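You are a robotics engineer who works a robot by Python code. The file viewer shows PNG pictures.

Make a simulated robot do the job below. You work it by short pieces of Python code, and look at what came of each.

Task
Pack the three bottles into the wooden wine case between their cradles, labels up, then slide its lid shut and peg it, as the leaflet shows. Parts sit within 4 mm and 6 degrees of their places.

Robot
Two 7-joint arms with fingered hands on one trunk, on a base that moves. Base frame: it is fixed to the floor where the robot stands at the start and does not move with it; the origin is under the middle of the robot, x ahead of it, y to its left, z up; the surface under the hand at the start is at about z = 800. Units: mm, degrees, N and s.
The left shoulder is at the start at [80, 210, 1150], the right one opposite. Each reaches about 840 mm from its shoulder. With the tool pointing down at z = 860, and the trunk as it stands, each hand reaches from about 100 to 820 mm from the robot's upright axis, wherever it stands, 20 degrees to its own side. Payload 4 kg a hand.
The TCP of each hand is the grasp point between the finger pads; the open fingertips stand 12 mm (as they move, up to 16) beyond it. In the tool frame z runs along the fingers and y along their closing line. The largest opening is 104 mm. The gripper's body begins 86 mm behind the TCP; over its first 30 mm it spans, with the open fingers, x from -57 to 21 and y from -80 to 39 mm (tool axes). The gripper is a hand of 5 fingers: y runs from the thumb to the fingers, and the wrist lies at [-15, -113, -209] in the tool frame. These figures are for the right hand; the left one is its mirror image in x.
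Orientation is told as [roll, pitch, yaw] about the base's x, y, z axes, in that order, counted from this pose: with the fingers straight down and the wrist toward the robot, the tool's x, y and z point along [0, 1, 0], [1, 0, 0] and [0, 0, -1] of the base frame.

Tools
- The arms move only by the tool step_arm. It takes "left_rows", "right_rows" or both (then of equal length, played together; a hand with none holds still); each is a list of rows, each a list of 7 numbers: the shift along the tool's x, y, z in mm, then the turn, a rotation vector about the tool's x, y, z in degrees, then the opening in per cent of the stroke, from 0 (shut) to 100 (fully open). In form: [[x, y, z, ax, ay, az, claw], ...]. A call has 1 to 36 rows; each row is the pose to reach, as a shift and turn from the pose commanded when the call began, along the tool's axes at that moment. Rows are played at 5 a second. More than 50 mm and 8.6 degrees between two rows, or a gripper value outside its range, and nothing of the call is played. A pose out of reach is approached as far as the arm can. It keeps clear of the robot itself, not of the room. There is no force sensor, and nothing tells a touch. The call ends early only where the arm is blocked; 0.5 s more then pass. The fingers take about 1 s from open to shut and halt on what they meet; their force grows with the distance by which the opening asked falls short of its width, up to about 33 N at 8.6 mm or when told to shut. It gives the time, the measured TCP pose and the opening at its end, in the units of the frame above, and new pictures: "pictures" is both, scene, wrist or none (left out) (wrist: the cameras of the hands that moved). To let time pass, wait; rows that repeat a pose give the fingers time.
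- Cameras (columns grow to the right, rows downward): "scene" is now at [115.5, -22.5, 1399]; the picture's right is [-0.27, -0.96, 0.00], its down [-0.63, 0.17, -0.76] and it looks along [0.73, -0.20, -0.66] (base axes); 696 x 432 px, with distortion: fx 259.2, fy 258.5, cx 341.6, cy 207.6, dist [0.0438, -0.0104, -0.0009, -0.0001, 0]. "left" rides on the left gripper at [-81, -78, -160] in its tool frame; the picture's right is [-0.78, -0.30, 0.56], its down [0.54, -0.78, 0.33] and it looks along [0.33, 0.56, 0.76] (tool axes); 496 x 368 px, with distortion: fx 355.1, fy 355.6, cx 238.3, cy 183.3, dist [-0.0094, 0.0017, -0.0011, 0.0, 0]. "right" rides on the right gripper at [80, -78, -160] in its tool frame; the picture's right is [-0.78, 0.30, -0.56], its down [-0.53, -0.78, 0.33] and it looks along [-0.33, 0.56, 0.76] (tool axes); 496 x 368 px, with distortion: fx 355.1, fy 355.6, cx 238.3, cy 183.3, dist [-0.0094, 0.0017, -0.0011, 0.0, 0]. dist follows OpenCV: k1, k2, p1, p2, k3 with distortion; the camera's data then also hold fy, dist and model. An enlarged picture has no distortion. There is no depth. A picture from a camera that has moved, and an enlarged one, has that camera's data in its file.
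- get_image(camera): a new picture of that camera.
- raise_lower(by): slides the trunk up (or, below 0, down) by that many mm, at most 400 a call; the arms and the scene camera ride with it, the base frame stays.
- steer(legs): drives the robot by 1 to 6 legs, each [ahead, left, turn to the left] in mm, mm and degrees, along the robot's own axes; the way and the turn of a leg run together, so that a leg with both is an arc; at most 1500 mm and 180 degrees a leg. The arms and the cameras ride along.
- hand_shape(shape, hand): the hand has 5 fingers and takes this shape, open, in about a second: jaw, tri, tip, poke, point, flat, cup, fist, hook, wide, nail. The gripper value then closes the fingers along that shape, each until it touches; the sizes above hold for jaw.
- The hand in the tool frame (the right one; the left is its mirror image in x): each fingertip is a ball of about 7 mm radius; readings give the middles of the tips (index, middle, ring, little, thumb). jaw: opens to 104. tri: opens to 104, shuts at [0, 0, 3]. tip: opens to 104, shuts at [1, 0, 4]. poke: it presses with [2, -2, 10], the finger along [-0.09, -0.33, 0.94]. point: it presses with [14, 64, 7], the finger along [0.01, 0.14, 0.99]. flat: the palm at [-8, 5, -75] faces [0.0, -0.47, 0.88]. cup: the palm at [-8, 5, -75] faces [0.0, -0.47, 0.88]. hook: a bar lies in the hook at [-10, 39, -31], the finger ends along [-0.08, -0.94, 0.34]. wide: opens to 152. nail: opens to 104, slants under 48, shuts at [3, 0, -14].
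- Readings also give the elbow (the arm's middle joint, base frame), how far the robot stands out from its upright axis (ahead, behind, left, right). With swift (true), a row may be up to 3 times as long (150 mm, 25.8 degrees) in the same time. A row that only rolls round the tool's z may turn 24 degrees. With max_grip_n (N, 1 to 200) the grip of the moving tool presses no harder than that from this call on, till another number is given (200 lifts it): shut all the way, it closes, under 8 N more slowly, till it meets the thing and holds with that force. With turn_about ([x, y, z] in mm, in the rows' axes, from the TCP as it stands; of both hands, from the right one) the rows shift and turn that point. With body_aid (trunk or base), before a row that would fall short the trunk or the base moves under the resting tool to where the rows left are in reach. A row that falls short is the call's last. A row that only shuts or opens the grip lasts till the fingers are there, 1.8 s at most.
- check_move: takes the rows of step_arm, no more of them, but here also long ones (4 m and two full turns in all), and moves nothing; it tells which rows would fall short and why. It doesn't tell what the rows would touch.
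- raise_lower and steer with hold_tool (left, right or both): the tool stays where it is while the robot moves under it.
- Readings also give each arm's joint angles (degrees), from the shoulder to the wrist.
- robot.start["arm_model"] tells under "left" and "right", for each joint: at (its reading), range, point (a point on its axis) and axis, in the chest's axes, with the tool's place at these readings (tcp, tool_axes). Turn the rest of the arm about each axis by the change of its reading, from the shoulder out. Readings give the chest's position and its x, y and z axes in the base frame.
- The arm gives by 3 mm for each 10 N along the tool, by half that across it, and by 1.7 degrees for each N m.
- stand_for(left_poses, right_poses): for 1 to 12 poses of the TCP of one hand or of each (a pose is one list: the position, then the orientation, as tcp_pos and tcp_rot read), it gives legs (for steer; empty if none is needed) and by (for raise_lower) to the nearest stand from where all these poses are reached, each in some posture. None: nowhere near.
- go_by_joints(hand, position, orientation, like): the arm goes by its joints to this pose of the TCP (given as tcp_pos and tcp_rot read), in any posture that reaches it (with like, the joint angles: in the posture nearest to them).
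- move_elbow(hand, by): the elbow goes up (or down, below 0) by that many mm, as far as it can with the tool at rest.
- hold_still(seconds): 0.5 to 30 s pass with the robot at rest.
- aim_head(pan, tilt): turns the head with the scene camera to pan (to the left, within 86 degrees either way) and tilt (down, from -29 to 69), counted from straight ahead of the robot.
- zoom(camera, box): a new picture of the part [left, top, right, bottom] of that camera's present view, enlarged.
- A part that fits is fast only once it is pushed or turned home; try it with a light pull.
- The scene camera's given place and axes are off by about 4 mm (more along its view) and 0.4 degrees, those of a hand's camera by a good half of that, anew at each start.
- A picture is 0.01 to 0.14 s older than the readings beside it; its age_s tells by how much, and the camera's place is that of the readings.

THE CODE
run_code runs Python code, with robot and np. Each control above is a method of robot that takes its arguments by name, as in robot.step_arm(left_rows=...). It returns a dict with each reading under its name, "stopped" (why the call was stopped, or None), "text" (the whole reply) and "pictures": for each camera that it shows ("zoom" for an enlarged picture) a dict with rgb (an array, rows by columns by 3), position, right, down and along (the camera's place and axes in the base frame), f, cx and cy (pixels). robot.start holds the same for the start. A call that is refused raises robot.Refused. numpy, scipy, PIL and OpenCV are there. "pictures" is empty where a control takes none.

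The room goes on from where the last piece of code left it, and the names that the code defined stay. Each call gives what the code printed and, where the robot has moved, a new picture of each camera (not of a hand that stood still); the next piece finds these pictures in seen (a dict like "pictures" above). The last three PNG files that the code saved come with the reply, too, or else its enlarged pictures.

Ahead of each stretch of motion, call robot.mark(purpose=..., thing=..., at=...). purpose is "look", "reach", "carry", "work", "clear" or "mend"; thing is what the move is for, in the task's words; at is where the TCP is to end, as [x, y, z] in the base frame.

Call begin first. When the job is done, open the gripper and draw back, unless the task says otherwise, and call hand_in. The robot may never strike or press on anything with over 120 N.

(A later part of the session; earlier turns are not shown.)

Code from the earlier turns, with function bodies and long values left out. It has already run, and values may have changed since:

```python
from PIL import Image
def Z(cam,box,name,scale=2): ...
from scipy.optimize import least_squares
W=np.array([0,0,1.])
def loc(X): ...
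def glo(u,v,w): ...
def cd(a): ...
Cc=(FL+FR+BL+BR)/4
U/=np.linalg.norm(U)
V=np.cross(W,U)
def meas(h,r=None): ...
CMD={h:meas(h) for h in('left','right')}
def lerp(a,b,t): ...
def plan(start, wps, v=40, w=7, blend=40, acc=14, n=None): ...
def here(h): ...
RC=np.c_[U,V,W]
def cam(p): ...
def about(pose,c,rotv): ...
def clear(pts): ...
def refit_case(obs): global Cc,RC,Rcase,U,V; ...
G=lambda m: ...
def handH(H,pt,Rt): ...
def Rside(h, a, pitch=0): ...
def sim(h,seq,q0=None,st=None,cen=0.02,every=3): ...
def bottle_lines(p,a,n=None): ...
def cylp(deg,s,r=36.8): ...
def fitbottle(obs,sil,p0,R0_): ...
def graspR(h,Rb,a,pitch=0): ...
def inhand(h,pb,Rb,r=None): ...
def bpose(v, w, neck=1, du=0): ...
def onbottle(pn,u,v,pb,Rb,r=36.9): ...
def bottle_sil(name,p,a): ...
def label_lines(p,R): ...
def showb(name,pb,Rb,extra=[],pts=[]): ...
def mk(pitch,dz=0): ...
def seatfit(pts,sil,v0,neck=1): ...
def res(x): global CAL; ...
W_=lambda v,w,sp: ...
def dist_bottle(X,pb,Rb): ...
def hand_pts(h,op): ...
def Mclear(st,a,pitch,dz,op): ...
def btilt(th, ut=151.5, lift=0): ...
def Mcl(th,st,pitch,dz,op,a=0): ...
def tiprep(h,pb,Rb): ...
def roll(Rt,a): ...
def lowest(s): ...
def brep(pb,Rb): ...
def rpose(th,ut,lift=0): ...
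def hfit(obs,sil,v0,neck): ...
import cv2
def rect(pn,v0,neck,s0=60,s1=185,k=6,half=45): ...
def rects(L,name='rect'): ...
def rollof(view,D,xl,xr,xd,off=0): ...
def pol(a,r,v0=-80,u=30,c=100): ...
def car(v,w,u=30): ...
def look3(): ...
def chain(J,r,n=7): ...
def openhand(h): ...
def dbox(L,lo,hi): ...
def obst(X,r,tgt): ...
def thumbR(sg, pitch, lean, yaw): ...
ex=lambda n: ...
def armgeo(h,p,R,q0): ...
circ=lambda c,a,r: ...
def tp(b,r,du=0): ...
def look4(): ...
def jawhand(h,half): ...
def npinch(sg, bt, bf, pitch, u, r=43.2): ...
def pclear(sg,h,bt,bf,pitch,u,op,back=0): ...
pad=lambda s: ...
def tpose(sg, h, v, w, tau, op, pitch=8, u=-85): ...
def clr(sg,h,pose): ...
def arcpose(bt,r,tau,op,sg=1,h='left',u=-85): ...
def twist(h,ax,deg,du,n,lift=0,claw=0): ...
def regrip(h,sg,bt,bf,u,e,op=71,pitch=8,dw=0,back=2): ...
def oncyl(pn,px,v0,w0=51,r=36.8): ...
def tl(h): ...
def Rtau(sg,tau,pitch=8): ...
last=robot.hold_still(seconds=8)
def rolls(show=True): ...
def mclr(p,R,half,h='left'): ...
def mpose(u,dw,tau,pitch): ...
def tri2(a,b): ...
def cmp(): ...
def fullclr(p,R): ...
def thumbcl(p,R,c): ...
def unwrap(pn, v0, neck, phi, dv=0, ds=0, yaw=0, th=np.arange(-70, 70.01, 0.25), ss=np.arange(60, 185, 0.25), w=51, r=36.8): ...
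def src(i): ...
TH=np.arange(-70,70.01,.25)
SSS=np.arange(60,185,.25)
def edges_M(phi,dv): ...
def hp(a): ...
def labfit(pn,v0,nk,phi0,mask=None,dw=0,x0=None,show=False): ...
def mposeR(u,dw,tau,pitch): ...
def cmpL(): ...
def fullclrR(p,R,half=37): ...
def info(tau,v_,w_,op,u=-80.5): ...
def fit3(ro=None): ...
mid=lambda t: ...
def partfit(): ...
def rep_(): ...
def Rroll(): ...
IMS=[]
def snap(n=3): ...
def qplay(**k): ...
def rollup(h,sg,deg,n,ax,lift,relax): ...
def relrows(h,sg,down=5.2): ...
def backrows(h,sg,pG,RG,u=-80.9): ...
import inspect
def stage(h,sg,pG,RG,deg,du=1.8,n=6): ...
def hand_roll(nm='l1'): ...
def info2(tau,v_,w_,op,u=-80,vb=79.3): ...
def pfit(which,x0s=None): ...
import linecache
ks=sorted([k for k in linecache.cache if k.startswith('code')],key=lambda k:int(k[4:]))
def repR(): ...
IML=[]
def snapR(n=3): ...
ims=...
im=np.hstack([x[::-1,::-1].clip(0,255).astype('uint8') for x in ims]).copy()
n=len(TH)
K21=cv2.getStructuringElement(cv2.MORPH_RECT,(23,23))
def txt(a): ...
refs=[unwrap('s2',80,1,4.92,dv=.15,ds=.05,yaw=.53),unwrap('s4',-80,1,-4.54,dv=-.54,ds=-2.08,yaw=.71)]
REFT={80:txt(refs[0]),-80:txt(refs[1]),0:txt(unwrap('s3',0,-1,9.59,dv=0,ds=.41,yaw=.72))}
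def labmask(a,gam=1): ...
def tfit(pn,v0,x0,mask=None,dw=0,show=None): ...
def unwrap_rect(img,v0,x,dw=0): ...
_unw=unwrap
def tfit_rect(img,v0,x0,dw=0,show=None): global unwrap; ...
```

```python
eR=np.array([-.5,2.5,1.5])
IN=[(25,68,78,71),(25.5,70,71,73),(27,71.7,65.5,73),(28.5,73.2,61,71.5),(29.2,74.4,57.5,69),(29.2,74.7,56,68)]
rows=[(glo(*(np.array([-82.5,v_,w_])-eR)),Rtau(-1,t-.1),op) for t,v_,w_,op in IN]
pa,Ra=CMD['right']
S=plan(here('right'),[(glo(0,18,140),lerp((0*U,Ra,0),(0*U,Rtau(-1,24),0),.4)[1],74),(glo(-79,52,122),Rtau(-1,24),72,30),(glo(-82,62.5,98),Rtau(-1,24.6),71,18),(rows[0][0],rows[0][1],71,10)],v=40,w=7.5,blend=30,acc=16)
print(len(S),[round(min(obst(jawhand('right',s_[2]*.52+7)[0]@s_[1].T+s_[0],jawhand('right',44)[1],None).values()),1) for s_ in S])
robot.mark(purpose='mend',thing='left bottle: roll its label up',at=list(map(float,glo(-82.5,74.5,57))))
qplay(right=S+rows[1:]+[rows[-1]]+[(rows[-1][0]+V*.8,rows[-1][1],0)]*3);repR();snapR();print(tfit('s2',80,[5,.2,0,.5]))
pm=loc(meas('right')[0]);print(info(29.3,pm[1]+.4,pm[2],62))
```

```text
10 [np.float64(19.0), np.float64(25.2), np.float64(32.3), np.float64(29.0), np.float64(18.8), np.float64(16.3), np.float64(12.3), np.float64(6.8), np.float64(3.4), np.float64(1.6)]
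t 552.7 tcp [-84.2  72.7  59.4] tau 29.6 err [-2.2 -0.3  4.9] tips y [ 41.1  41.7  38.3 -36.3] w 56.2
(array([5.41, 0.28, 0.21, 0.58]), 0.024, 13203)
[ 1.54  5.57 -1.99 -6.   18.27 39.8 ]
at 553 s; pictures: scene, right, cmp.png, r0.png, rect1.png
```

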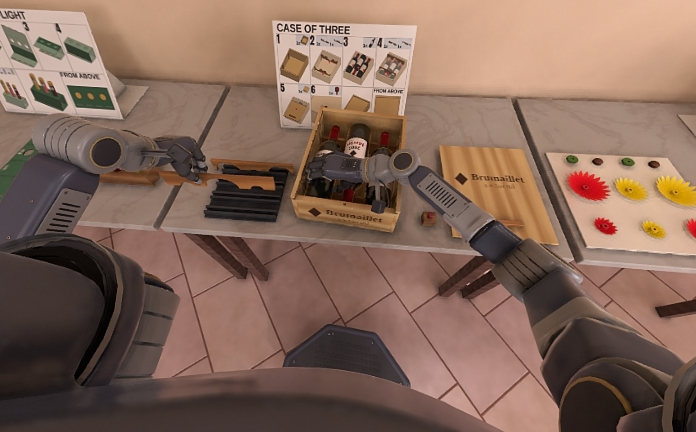

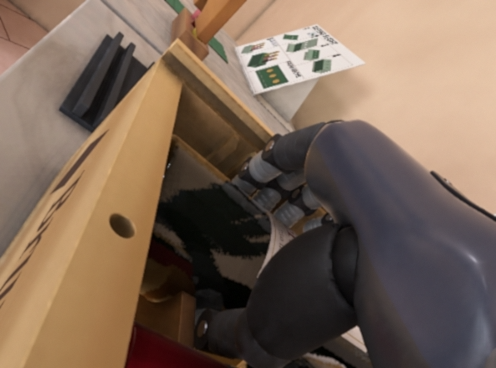

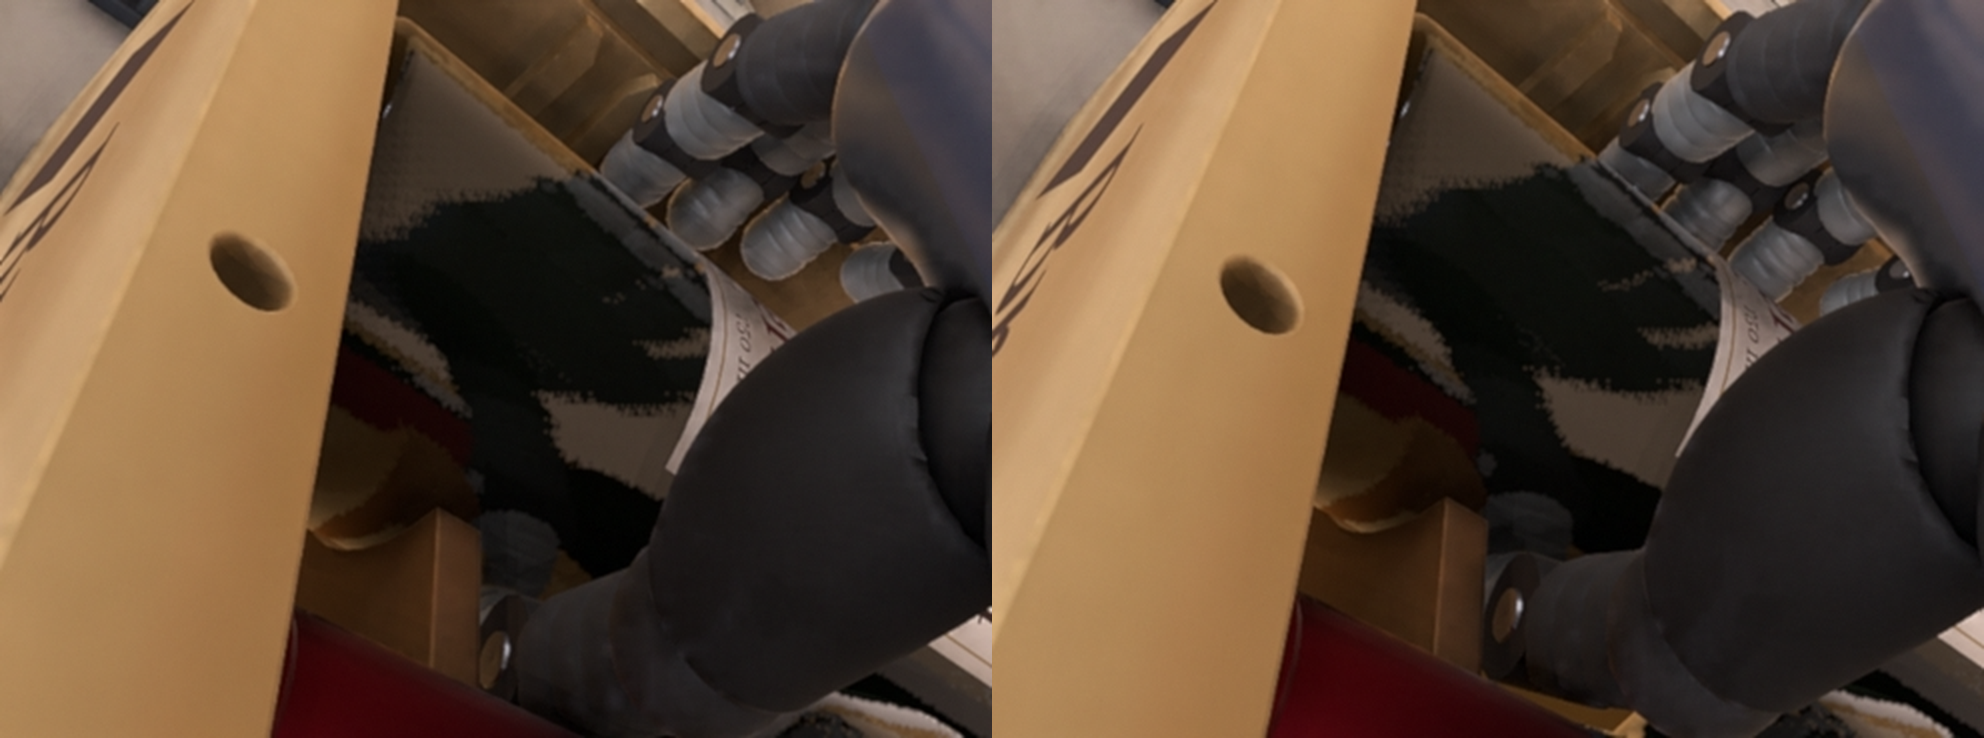

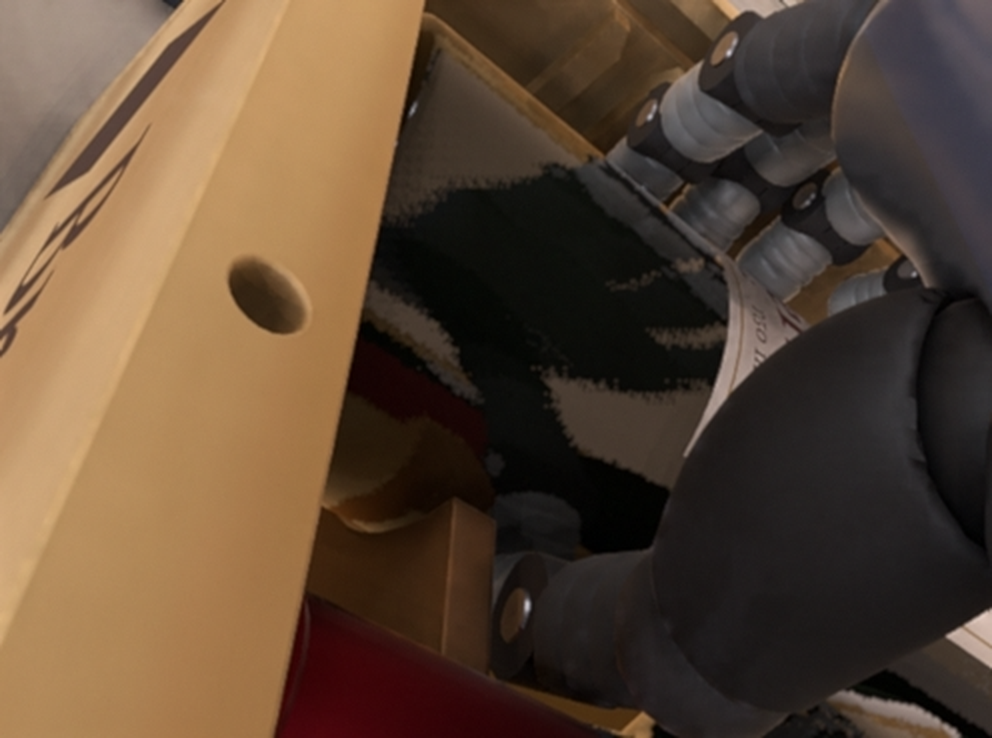

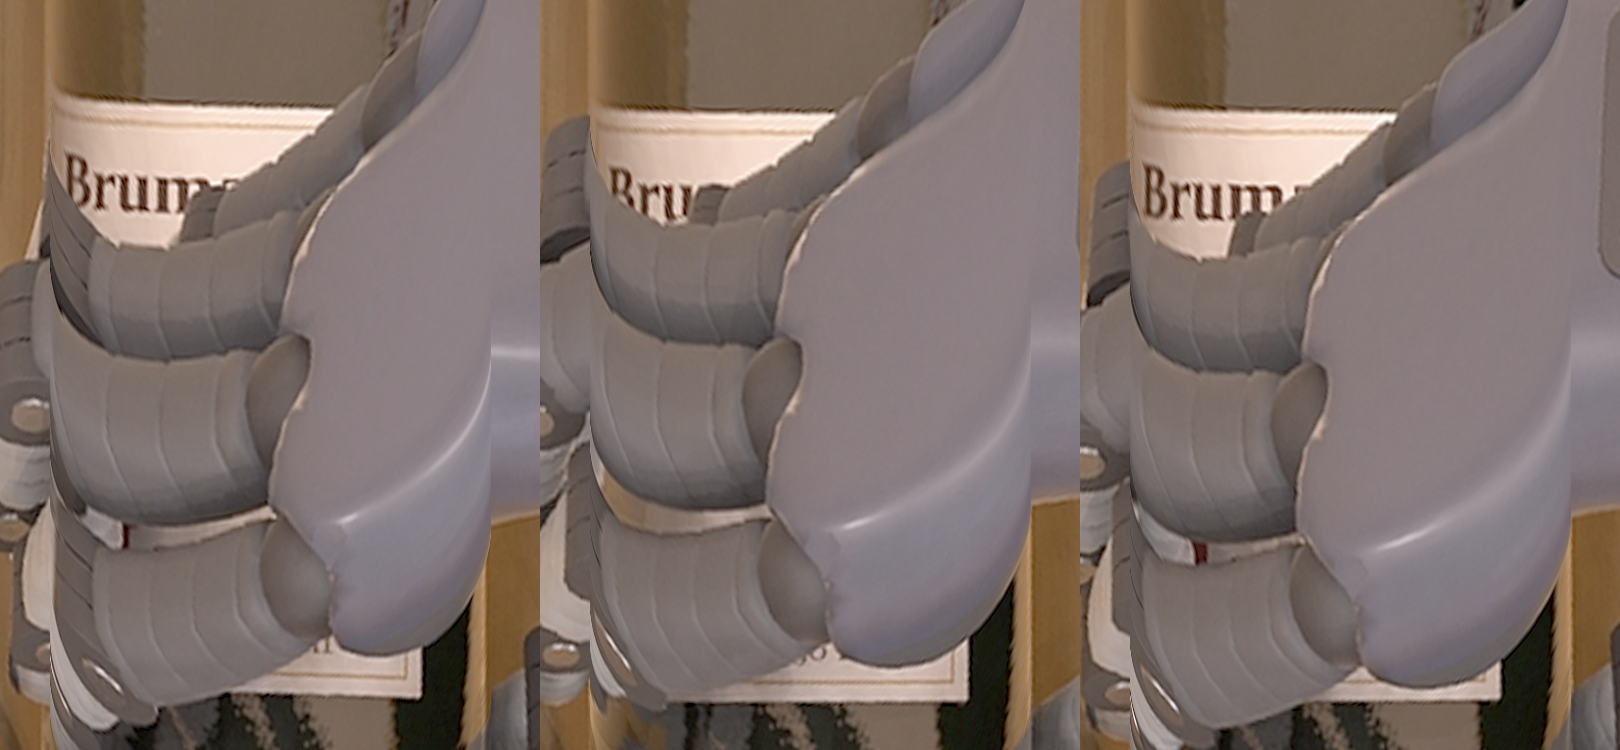

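```python
pr,Rr=CMD['right']
rows=[(glo(-82.6,72.4,58),Rr,0),(glo(-83,72,61.2),Rr,0),(glo(-83,71.8,63),Rr,0)]
pa=rows[-1][0];axp=glo(0,79.2,56)
for t in (.2,.5,.82,1):
    p,R=about((pa,Rr),axp,U*6.9*t);rows.append((p,R,0))
qplay(right=rows);repR();snapR();print(fullclrR(*meas('right')));print(tfit('s2',80,[0,.2,0,.3],dw=1.5))
```

```text
t 554.6 tcp [-83.8  72.7  62.1] tau 35.3 err [-0.8  1.7  0. ] tips y [ 39.3  38.6  36.7 -38.6] w 51.5
{'M': [1.7, 28.2, 84.6], 'R': 22, 'front': 21, 'side': 7}
(array([ 0.42, -0.34, -0.99,  0.3 ]), 0.03, 20277)
at 555 s; pictures: scene, right, cmp.png, r0.png, rect1.png
```

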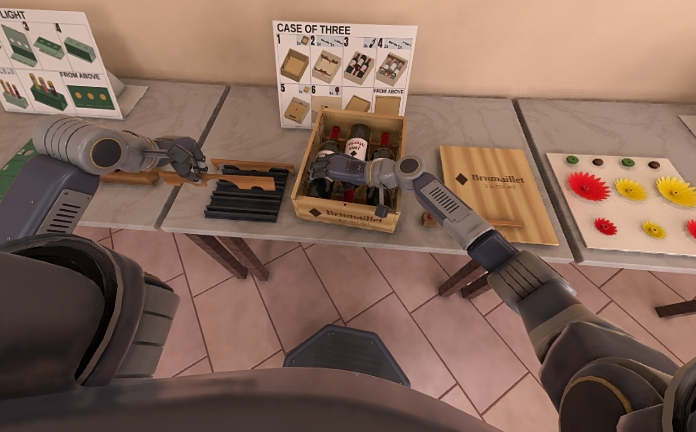

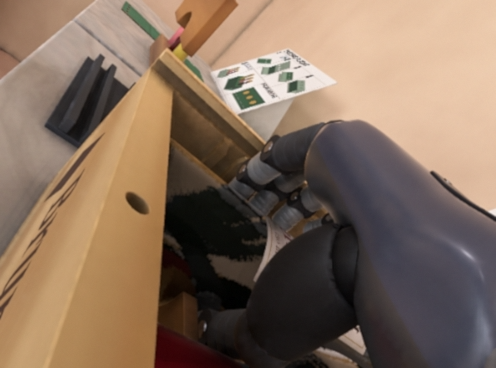

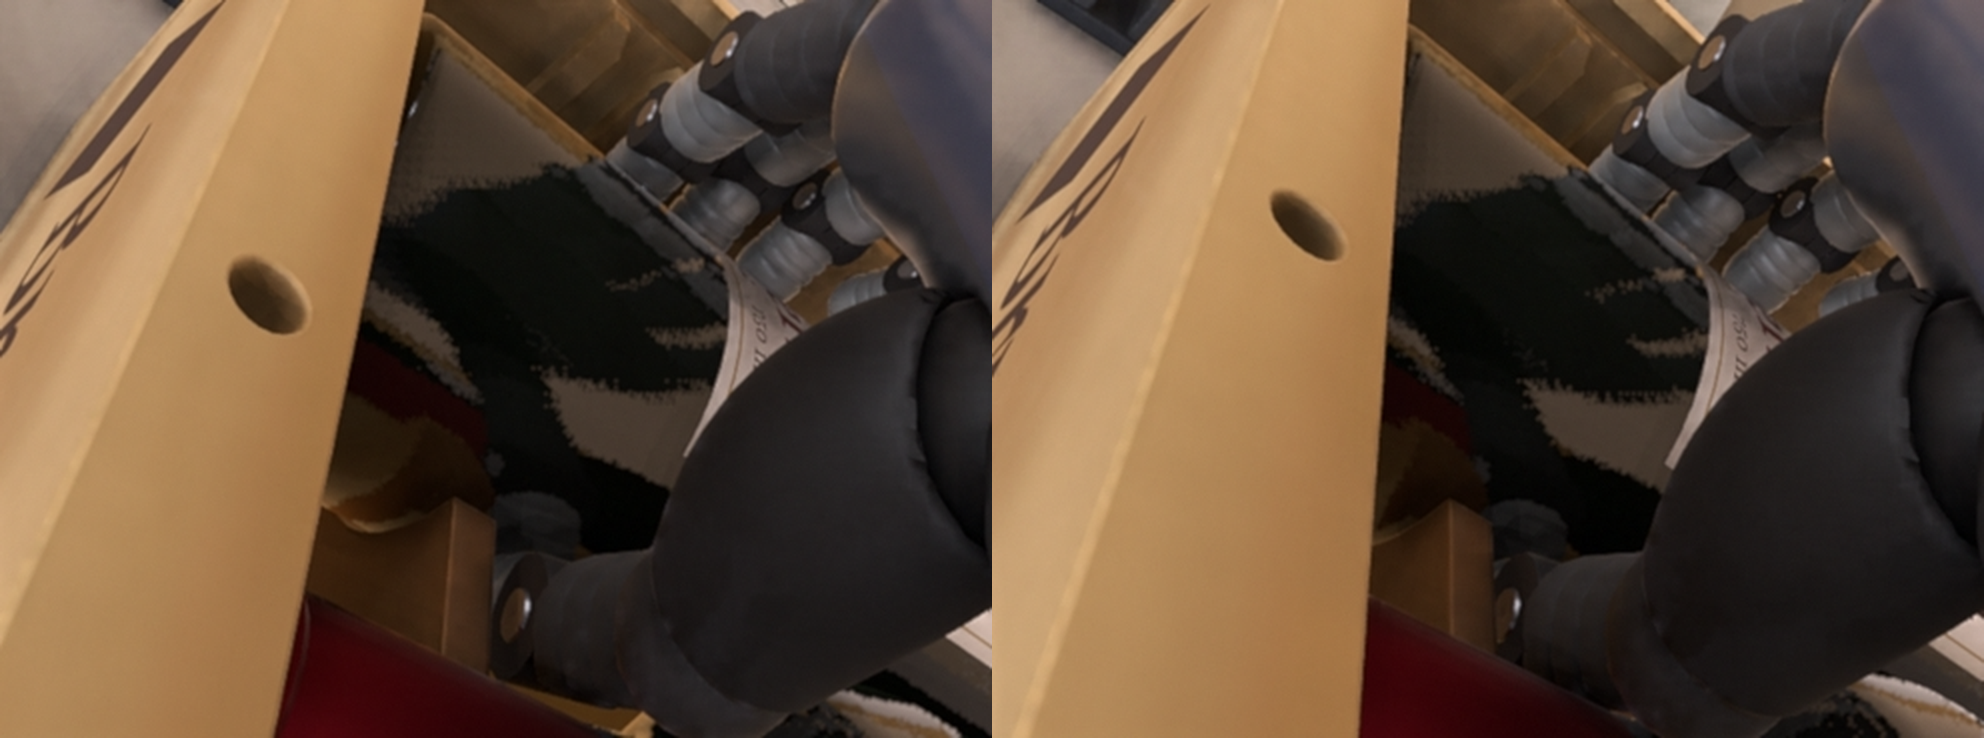

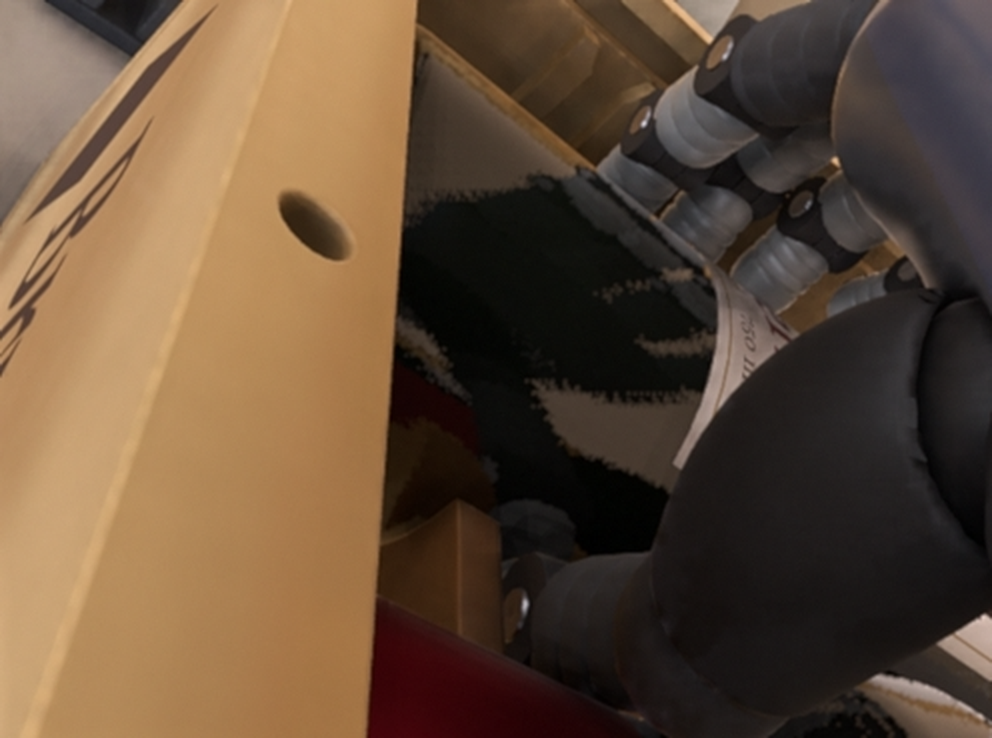

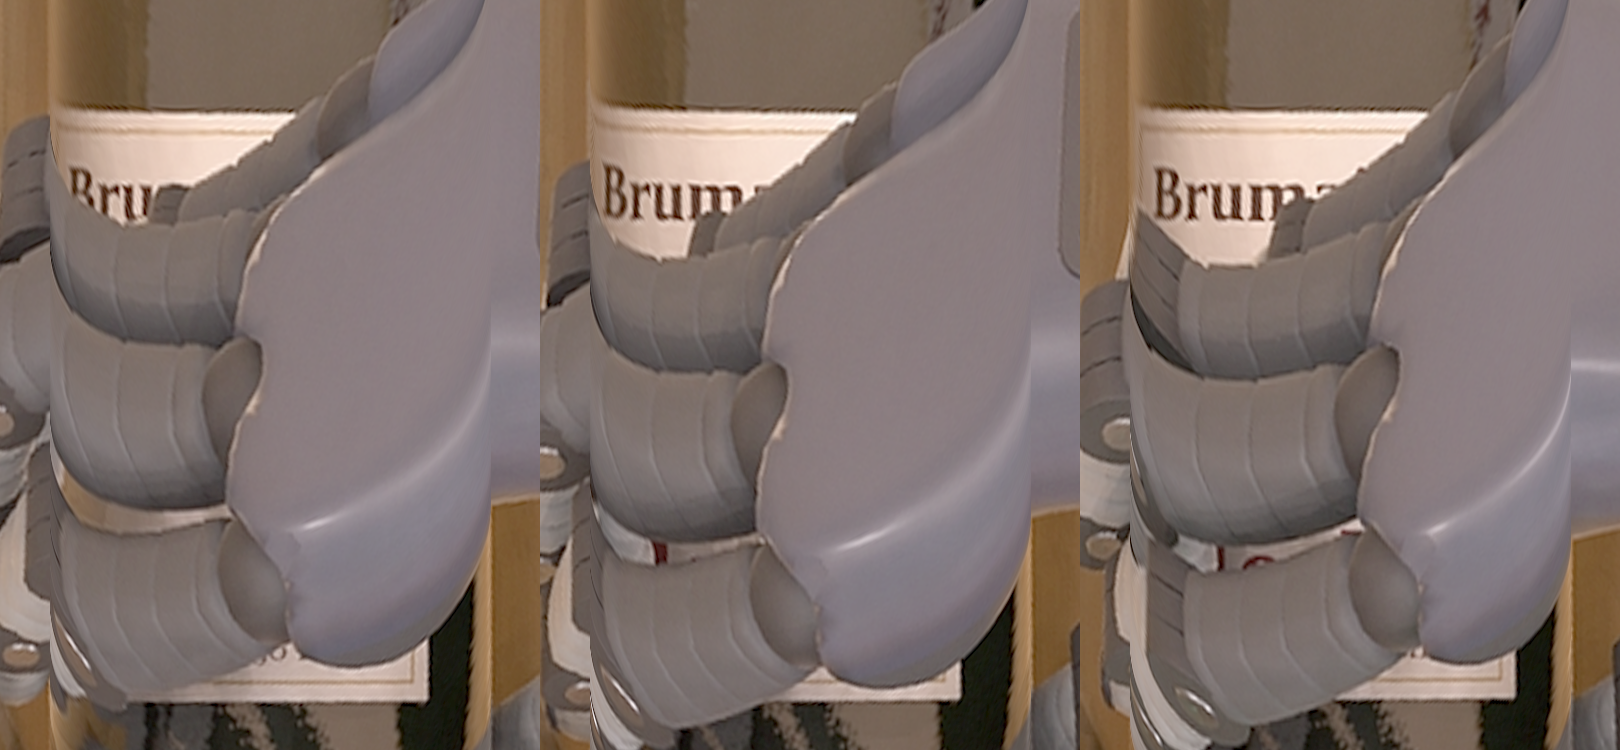

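```python
pa,Ra=CMD['right'];rows=[]
for t in (.4,.8,1):
    p,R=about((pa,Ra),glo(0,79.2,56),U*.9*t);rows.append((p-W*5.5*t+V*.5*t,R,0))
pa,Ra,_=rows[-1];y=Ra[:,1]
rows+=[(pa+W*1.0+y*.8,Ra,66),(pa+W*1.8+y*2,Ra,71),(glo(-83,72.0,60.3),Rtau(-1,32.5),73.5)]
qplay(right=rows);repR();snapR();print(tfit('s2',80,[0,0,0,.3]))
```

```text
t 556.2 tcp [-82.2  73.9  61.6] tau 32.7 err [0.8 1.9 1.3] tips y [ 46.   47.9  46.6 -44.9] w 83.9
(array([-0.12, -0.32,  0.08,  0.35]), 0.029, 19553)
at 556 s; pictures: scene, right, cmp.png, r0.png, rect1.png
```

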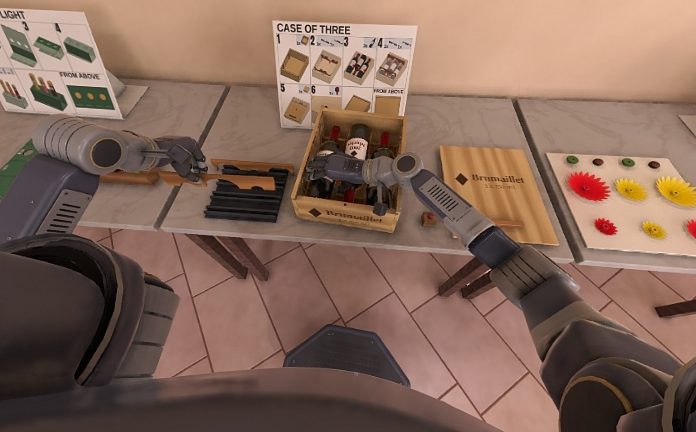

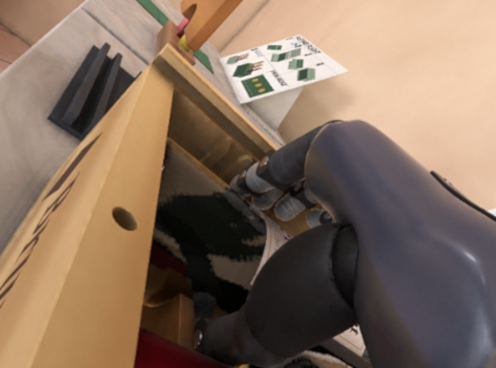

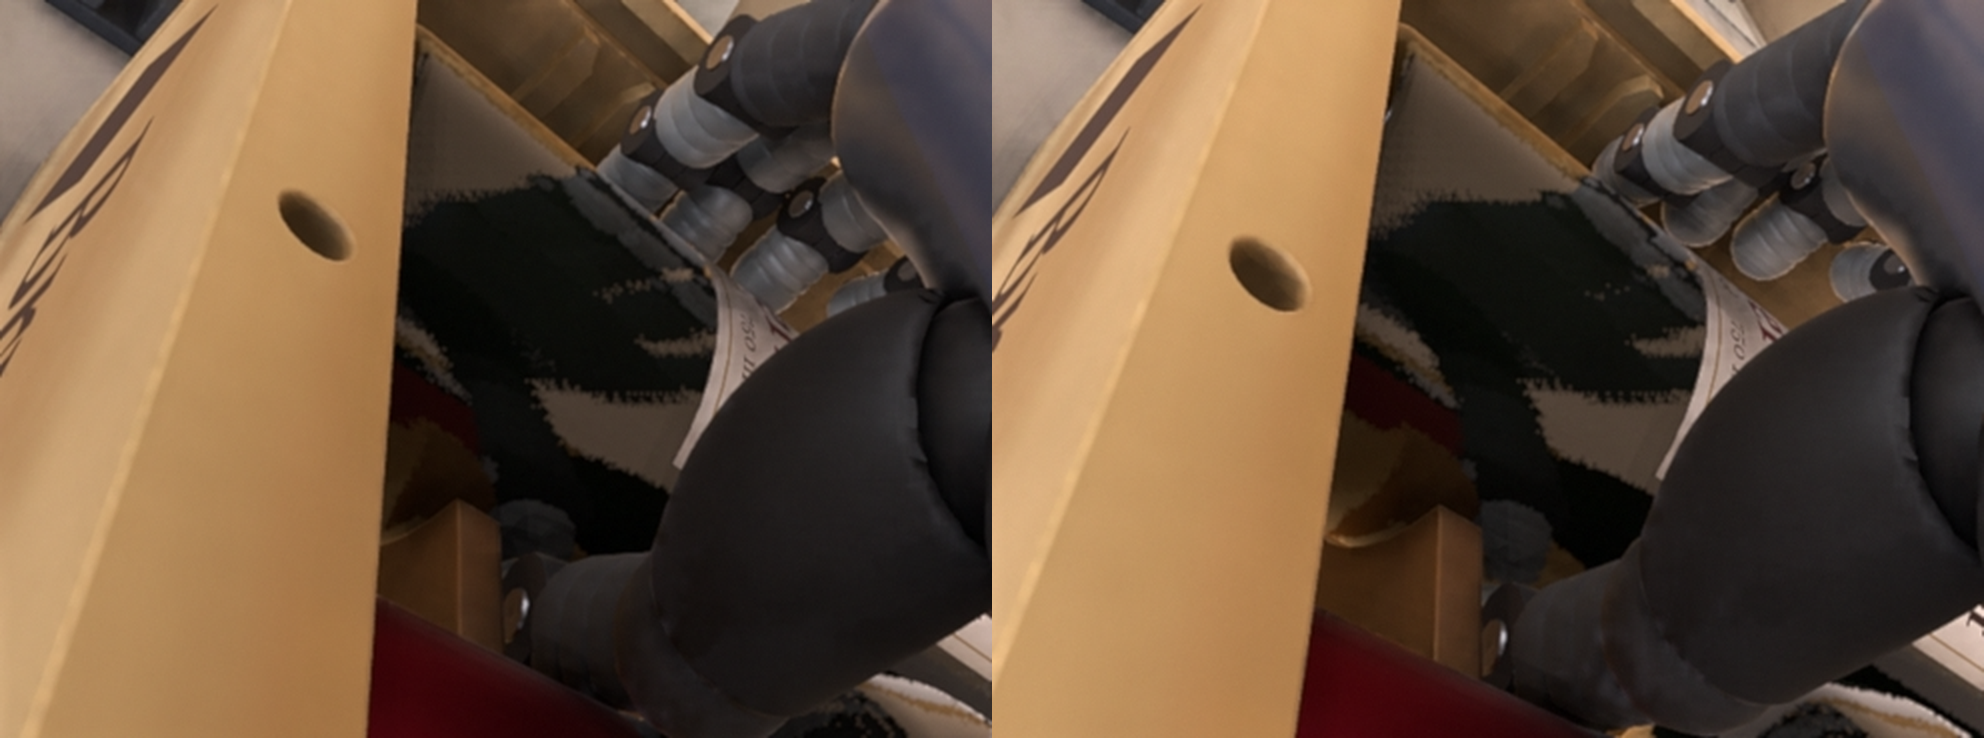

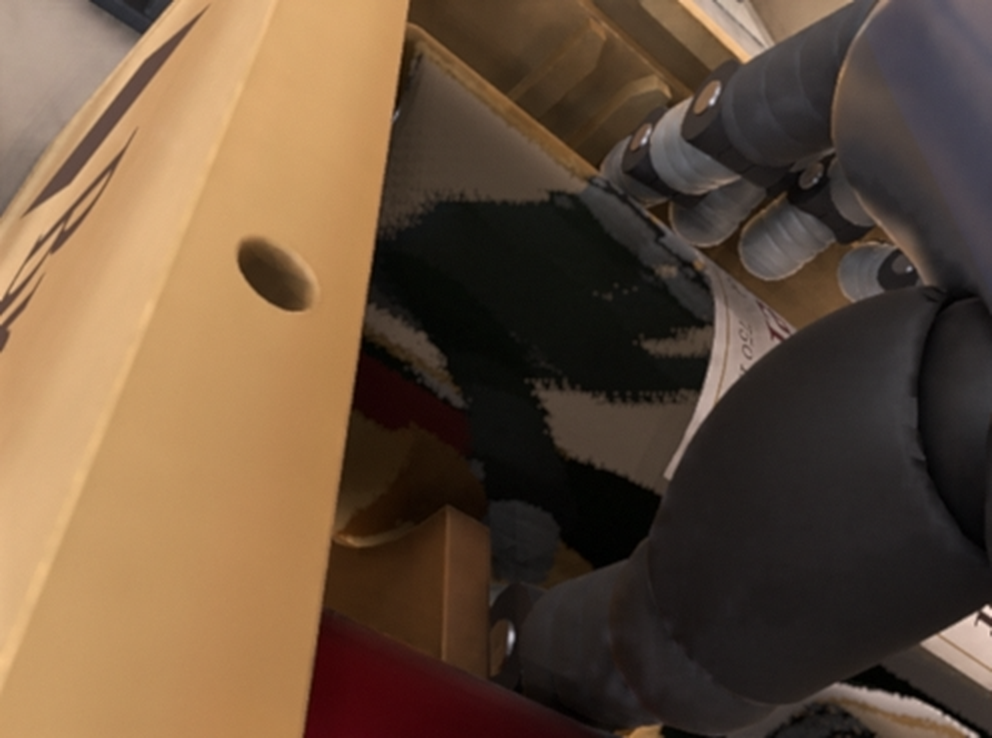

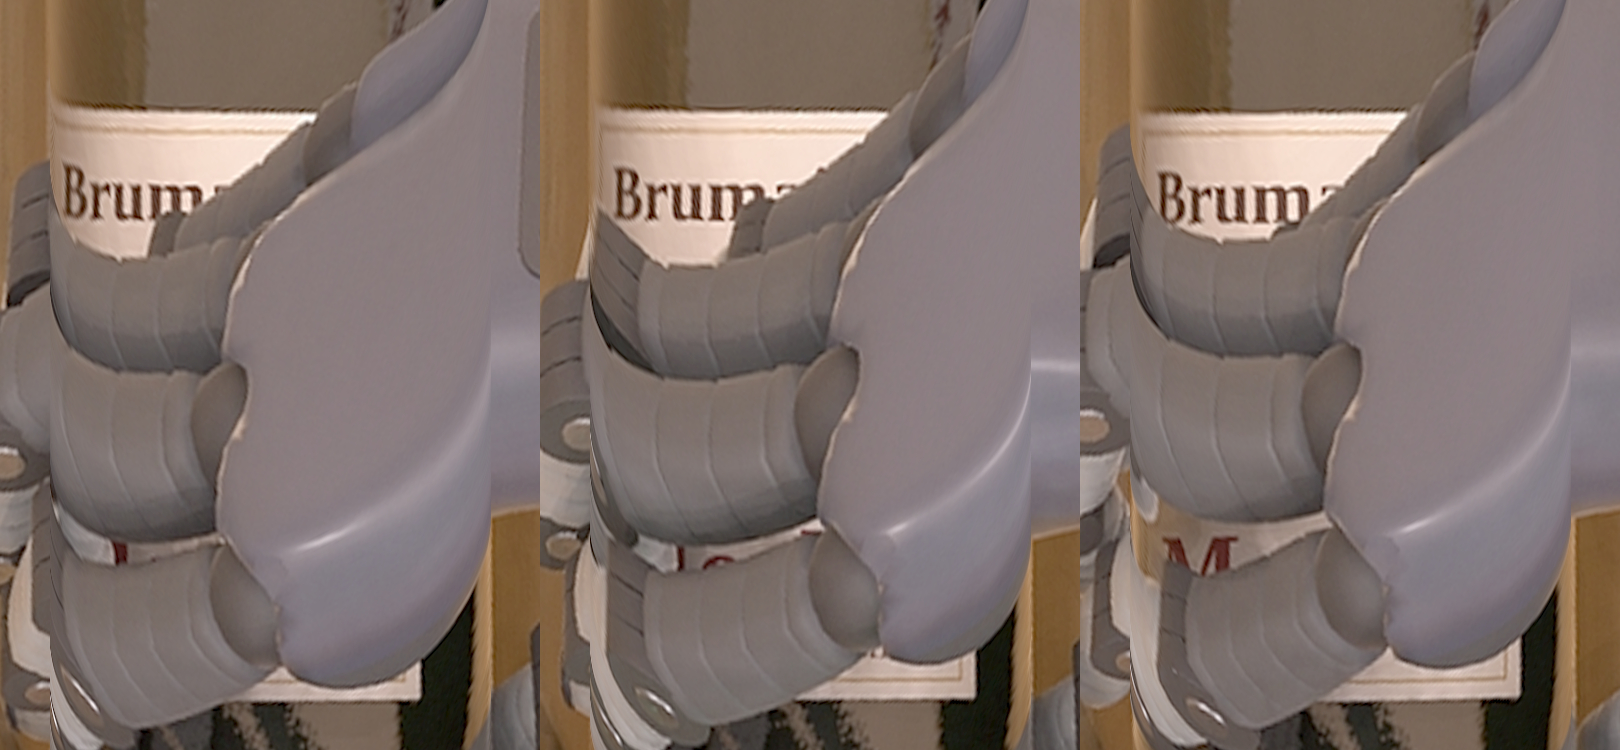

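```python
rows=[(glo(-83.5,v_-3,w_+.6),Rtau(-1,t),op) for t,v_,w_,op in [(31.3,73.2,62.3,74),(29.7,72.1,64.5,74),(28,71,67.5,74),(26.7,69.8,71.5,74),(25,68,78,72),(25,65.5,89,71)]]
pM,RM_=mposeR(82,5,1.5,15);hovM=pM-RM_[:,2]*22+W*18
S=plan(rows[-1],[(glo(-78,48,124),Rtau(-1,24),72,30),(glo(10,15,140),lerp((0*U,Rtau(-1,24),0),(0*U,RM_,0),.7)[1],77),(hovM,RM_,77,25)],v=42,w=7.8,blend=30,acc=16)
robot.mark(purpose='reach',thing='middle bottle (its label)',at=list(map(float,pM)))
qplay(right=rows+S);print((meas('right')[0]-CMD['right'][0])@RC)
ro=rolls();fit3(ro)
for tau in (1.5,6,11): print(tau,mclr(*mposeR(82,5,tau,15),47,h='right'))
```

```text
[-2.27  3.27 -1.52]
t 559.7 L,M,R (roll,y,area) [(-1.5, 326.7, 9069), (7.8, 325.8, 9014), (-7.9, 339.4, 9153)]
   fit [([-0.09, -0.18, 0.1, 0.45], 0.062), ([9.48, -0.14, 0.22, 0.8], 0.062), ([-5.6, -0.69, -2.07, 0.78], 0.064)]
1.5 {'R': 6.5, 'L': 3.4, 'M': [3.5, 1.7, 3.7, 6.3, 13.1], 'crad': [10.9, 16.5, 2.6, 8.1], 'walls': 29.2}
6 {'R': 4.8, 'L': 4.3, 'M': [3.5, 1.7, 3.7, 6.3, 13.1], 'crad': [10.7, 17.3, 5.5, 11.7], 'walls': 29.2}
11 {'R': 2.5, 'L': 5.8, 'M': [3.5, 1.7, 3.7, 6.3, 13.1], 'crad': [10.7, 18.7, 9.0, 15.6], 'walls': 29.2}
at 560 s; pictures: scene, right, rect1.png
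```

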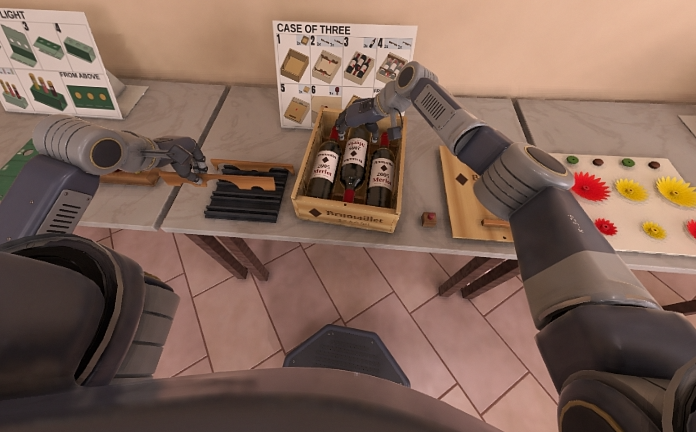

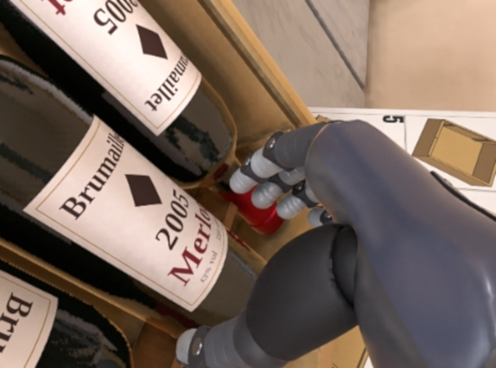

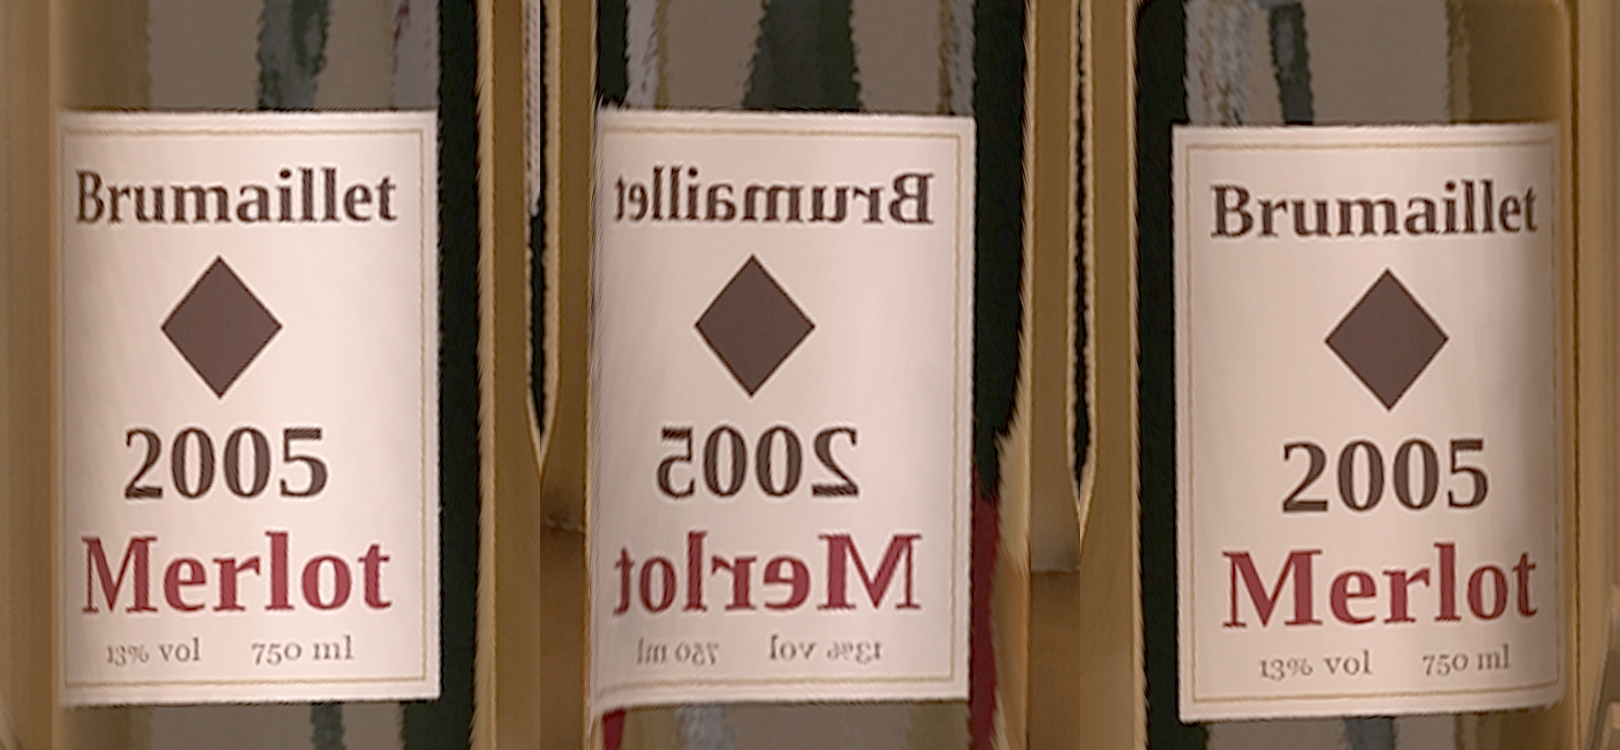

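```python
e=-U*1.5+V*2.6
S=plan(here('right'),[(pM-e-RM_[:,2]*14,RM_,77),(pM-e,RM_,77)],v=16,acc=10)
pa,Ra,_=S[-1]
robot.mark(purpose='work',thing='middle bottle: roll its label up',at=list(map(float,pM)))
qplay(right=S+[(pa,Ra,0)]*3);print(len(S),(meas('right')[0]-pM)@RC,np.array(last['right_fingertips'])[:,1])
ro=rolls();fit3(ro)
```

```text
4 [ 0.97  0.87 -0.78] [ 38.6  40.8  39.3  34.6 -39.7]
t 562.2 L,M,R (roll,y,area) [(-4.5, 327.4, 9121), (7.3, 324.9, 9024), (-8.2, 340.2, 9119)]
   fit [([-1.75, -1.03, -0.04, 0.77], 0.066), ([9.09, -0.21, 0.39, 0.71], 0.061), ([-5.9, -0.67, -2.22, 0.8], 0.064)]
at 562 s; pictures: scene, right, rect1.png
```

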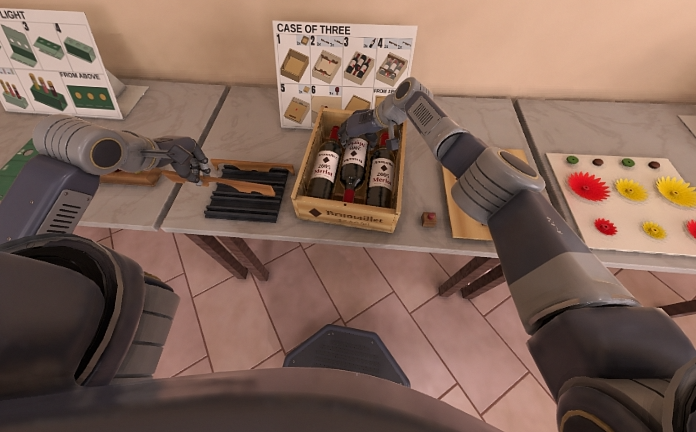

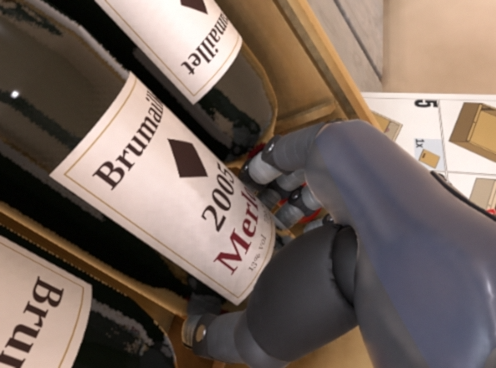

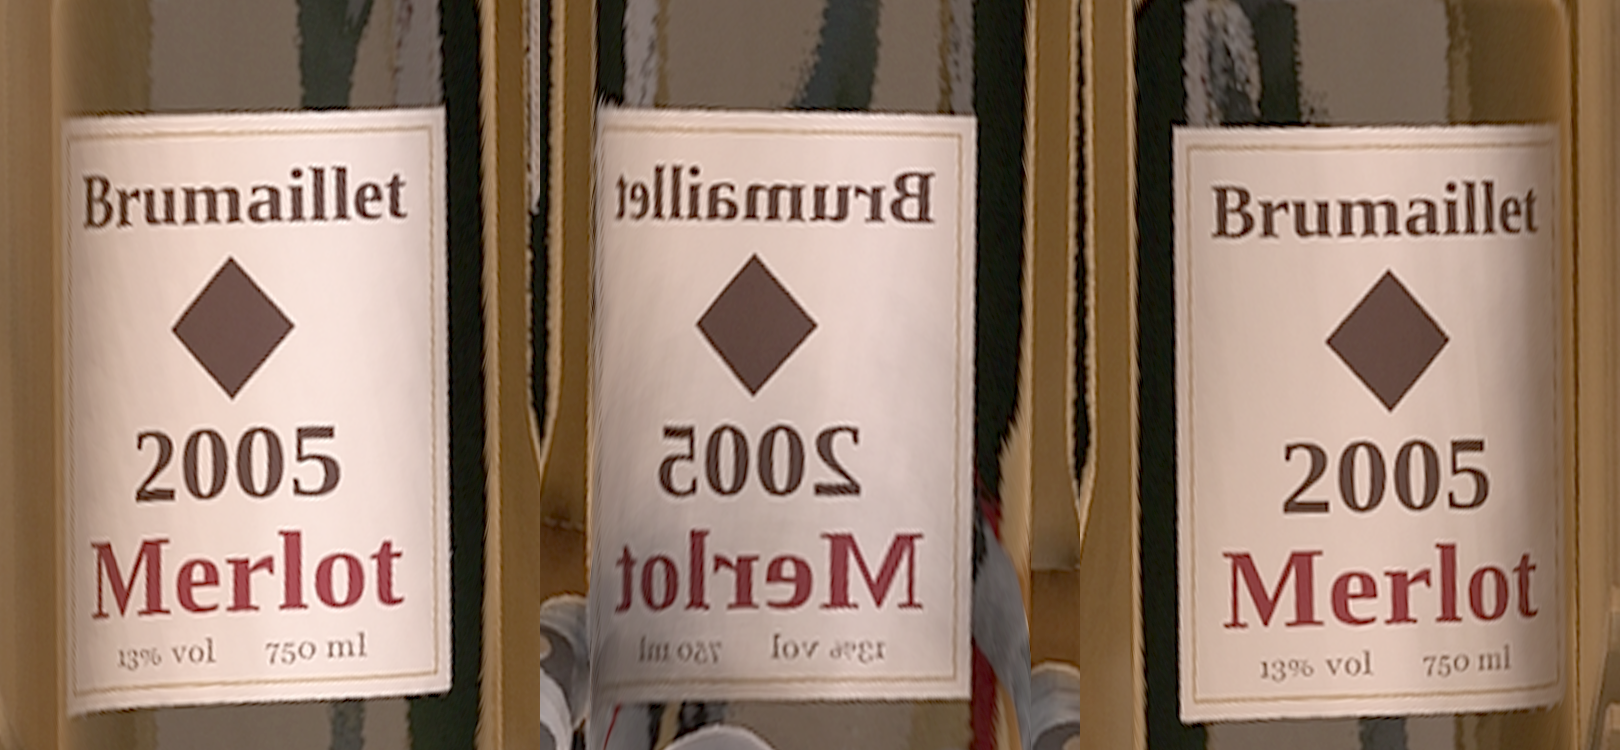

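```python
Z('scene',[130,115,300,225],'s0');r=robot.get_image(camera='left');Image.fromarray(r['pictures']['left']['rgb']).resize((992,736)).save('a.png')
print(np.array(last['left_fingertips']),last['left_width'])
```

```text
[[ -9.9   4.9   3.4]
 [ 10.5   7.    3.6]
 [ 27.4   6.1   0.3]
 [ 41.2   4.8 -11.6]
 [ -0.1 -11.6   3.7]] 0.3
at 562 s; pictures: s0.png, a.png
```

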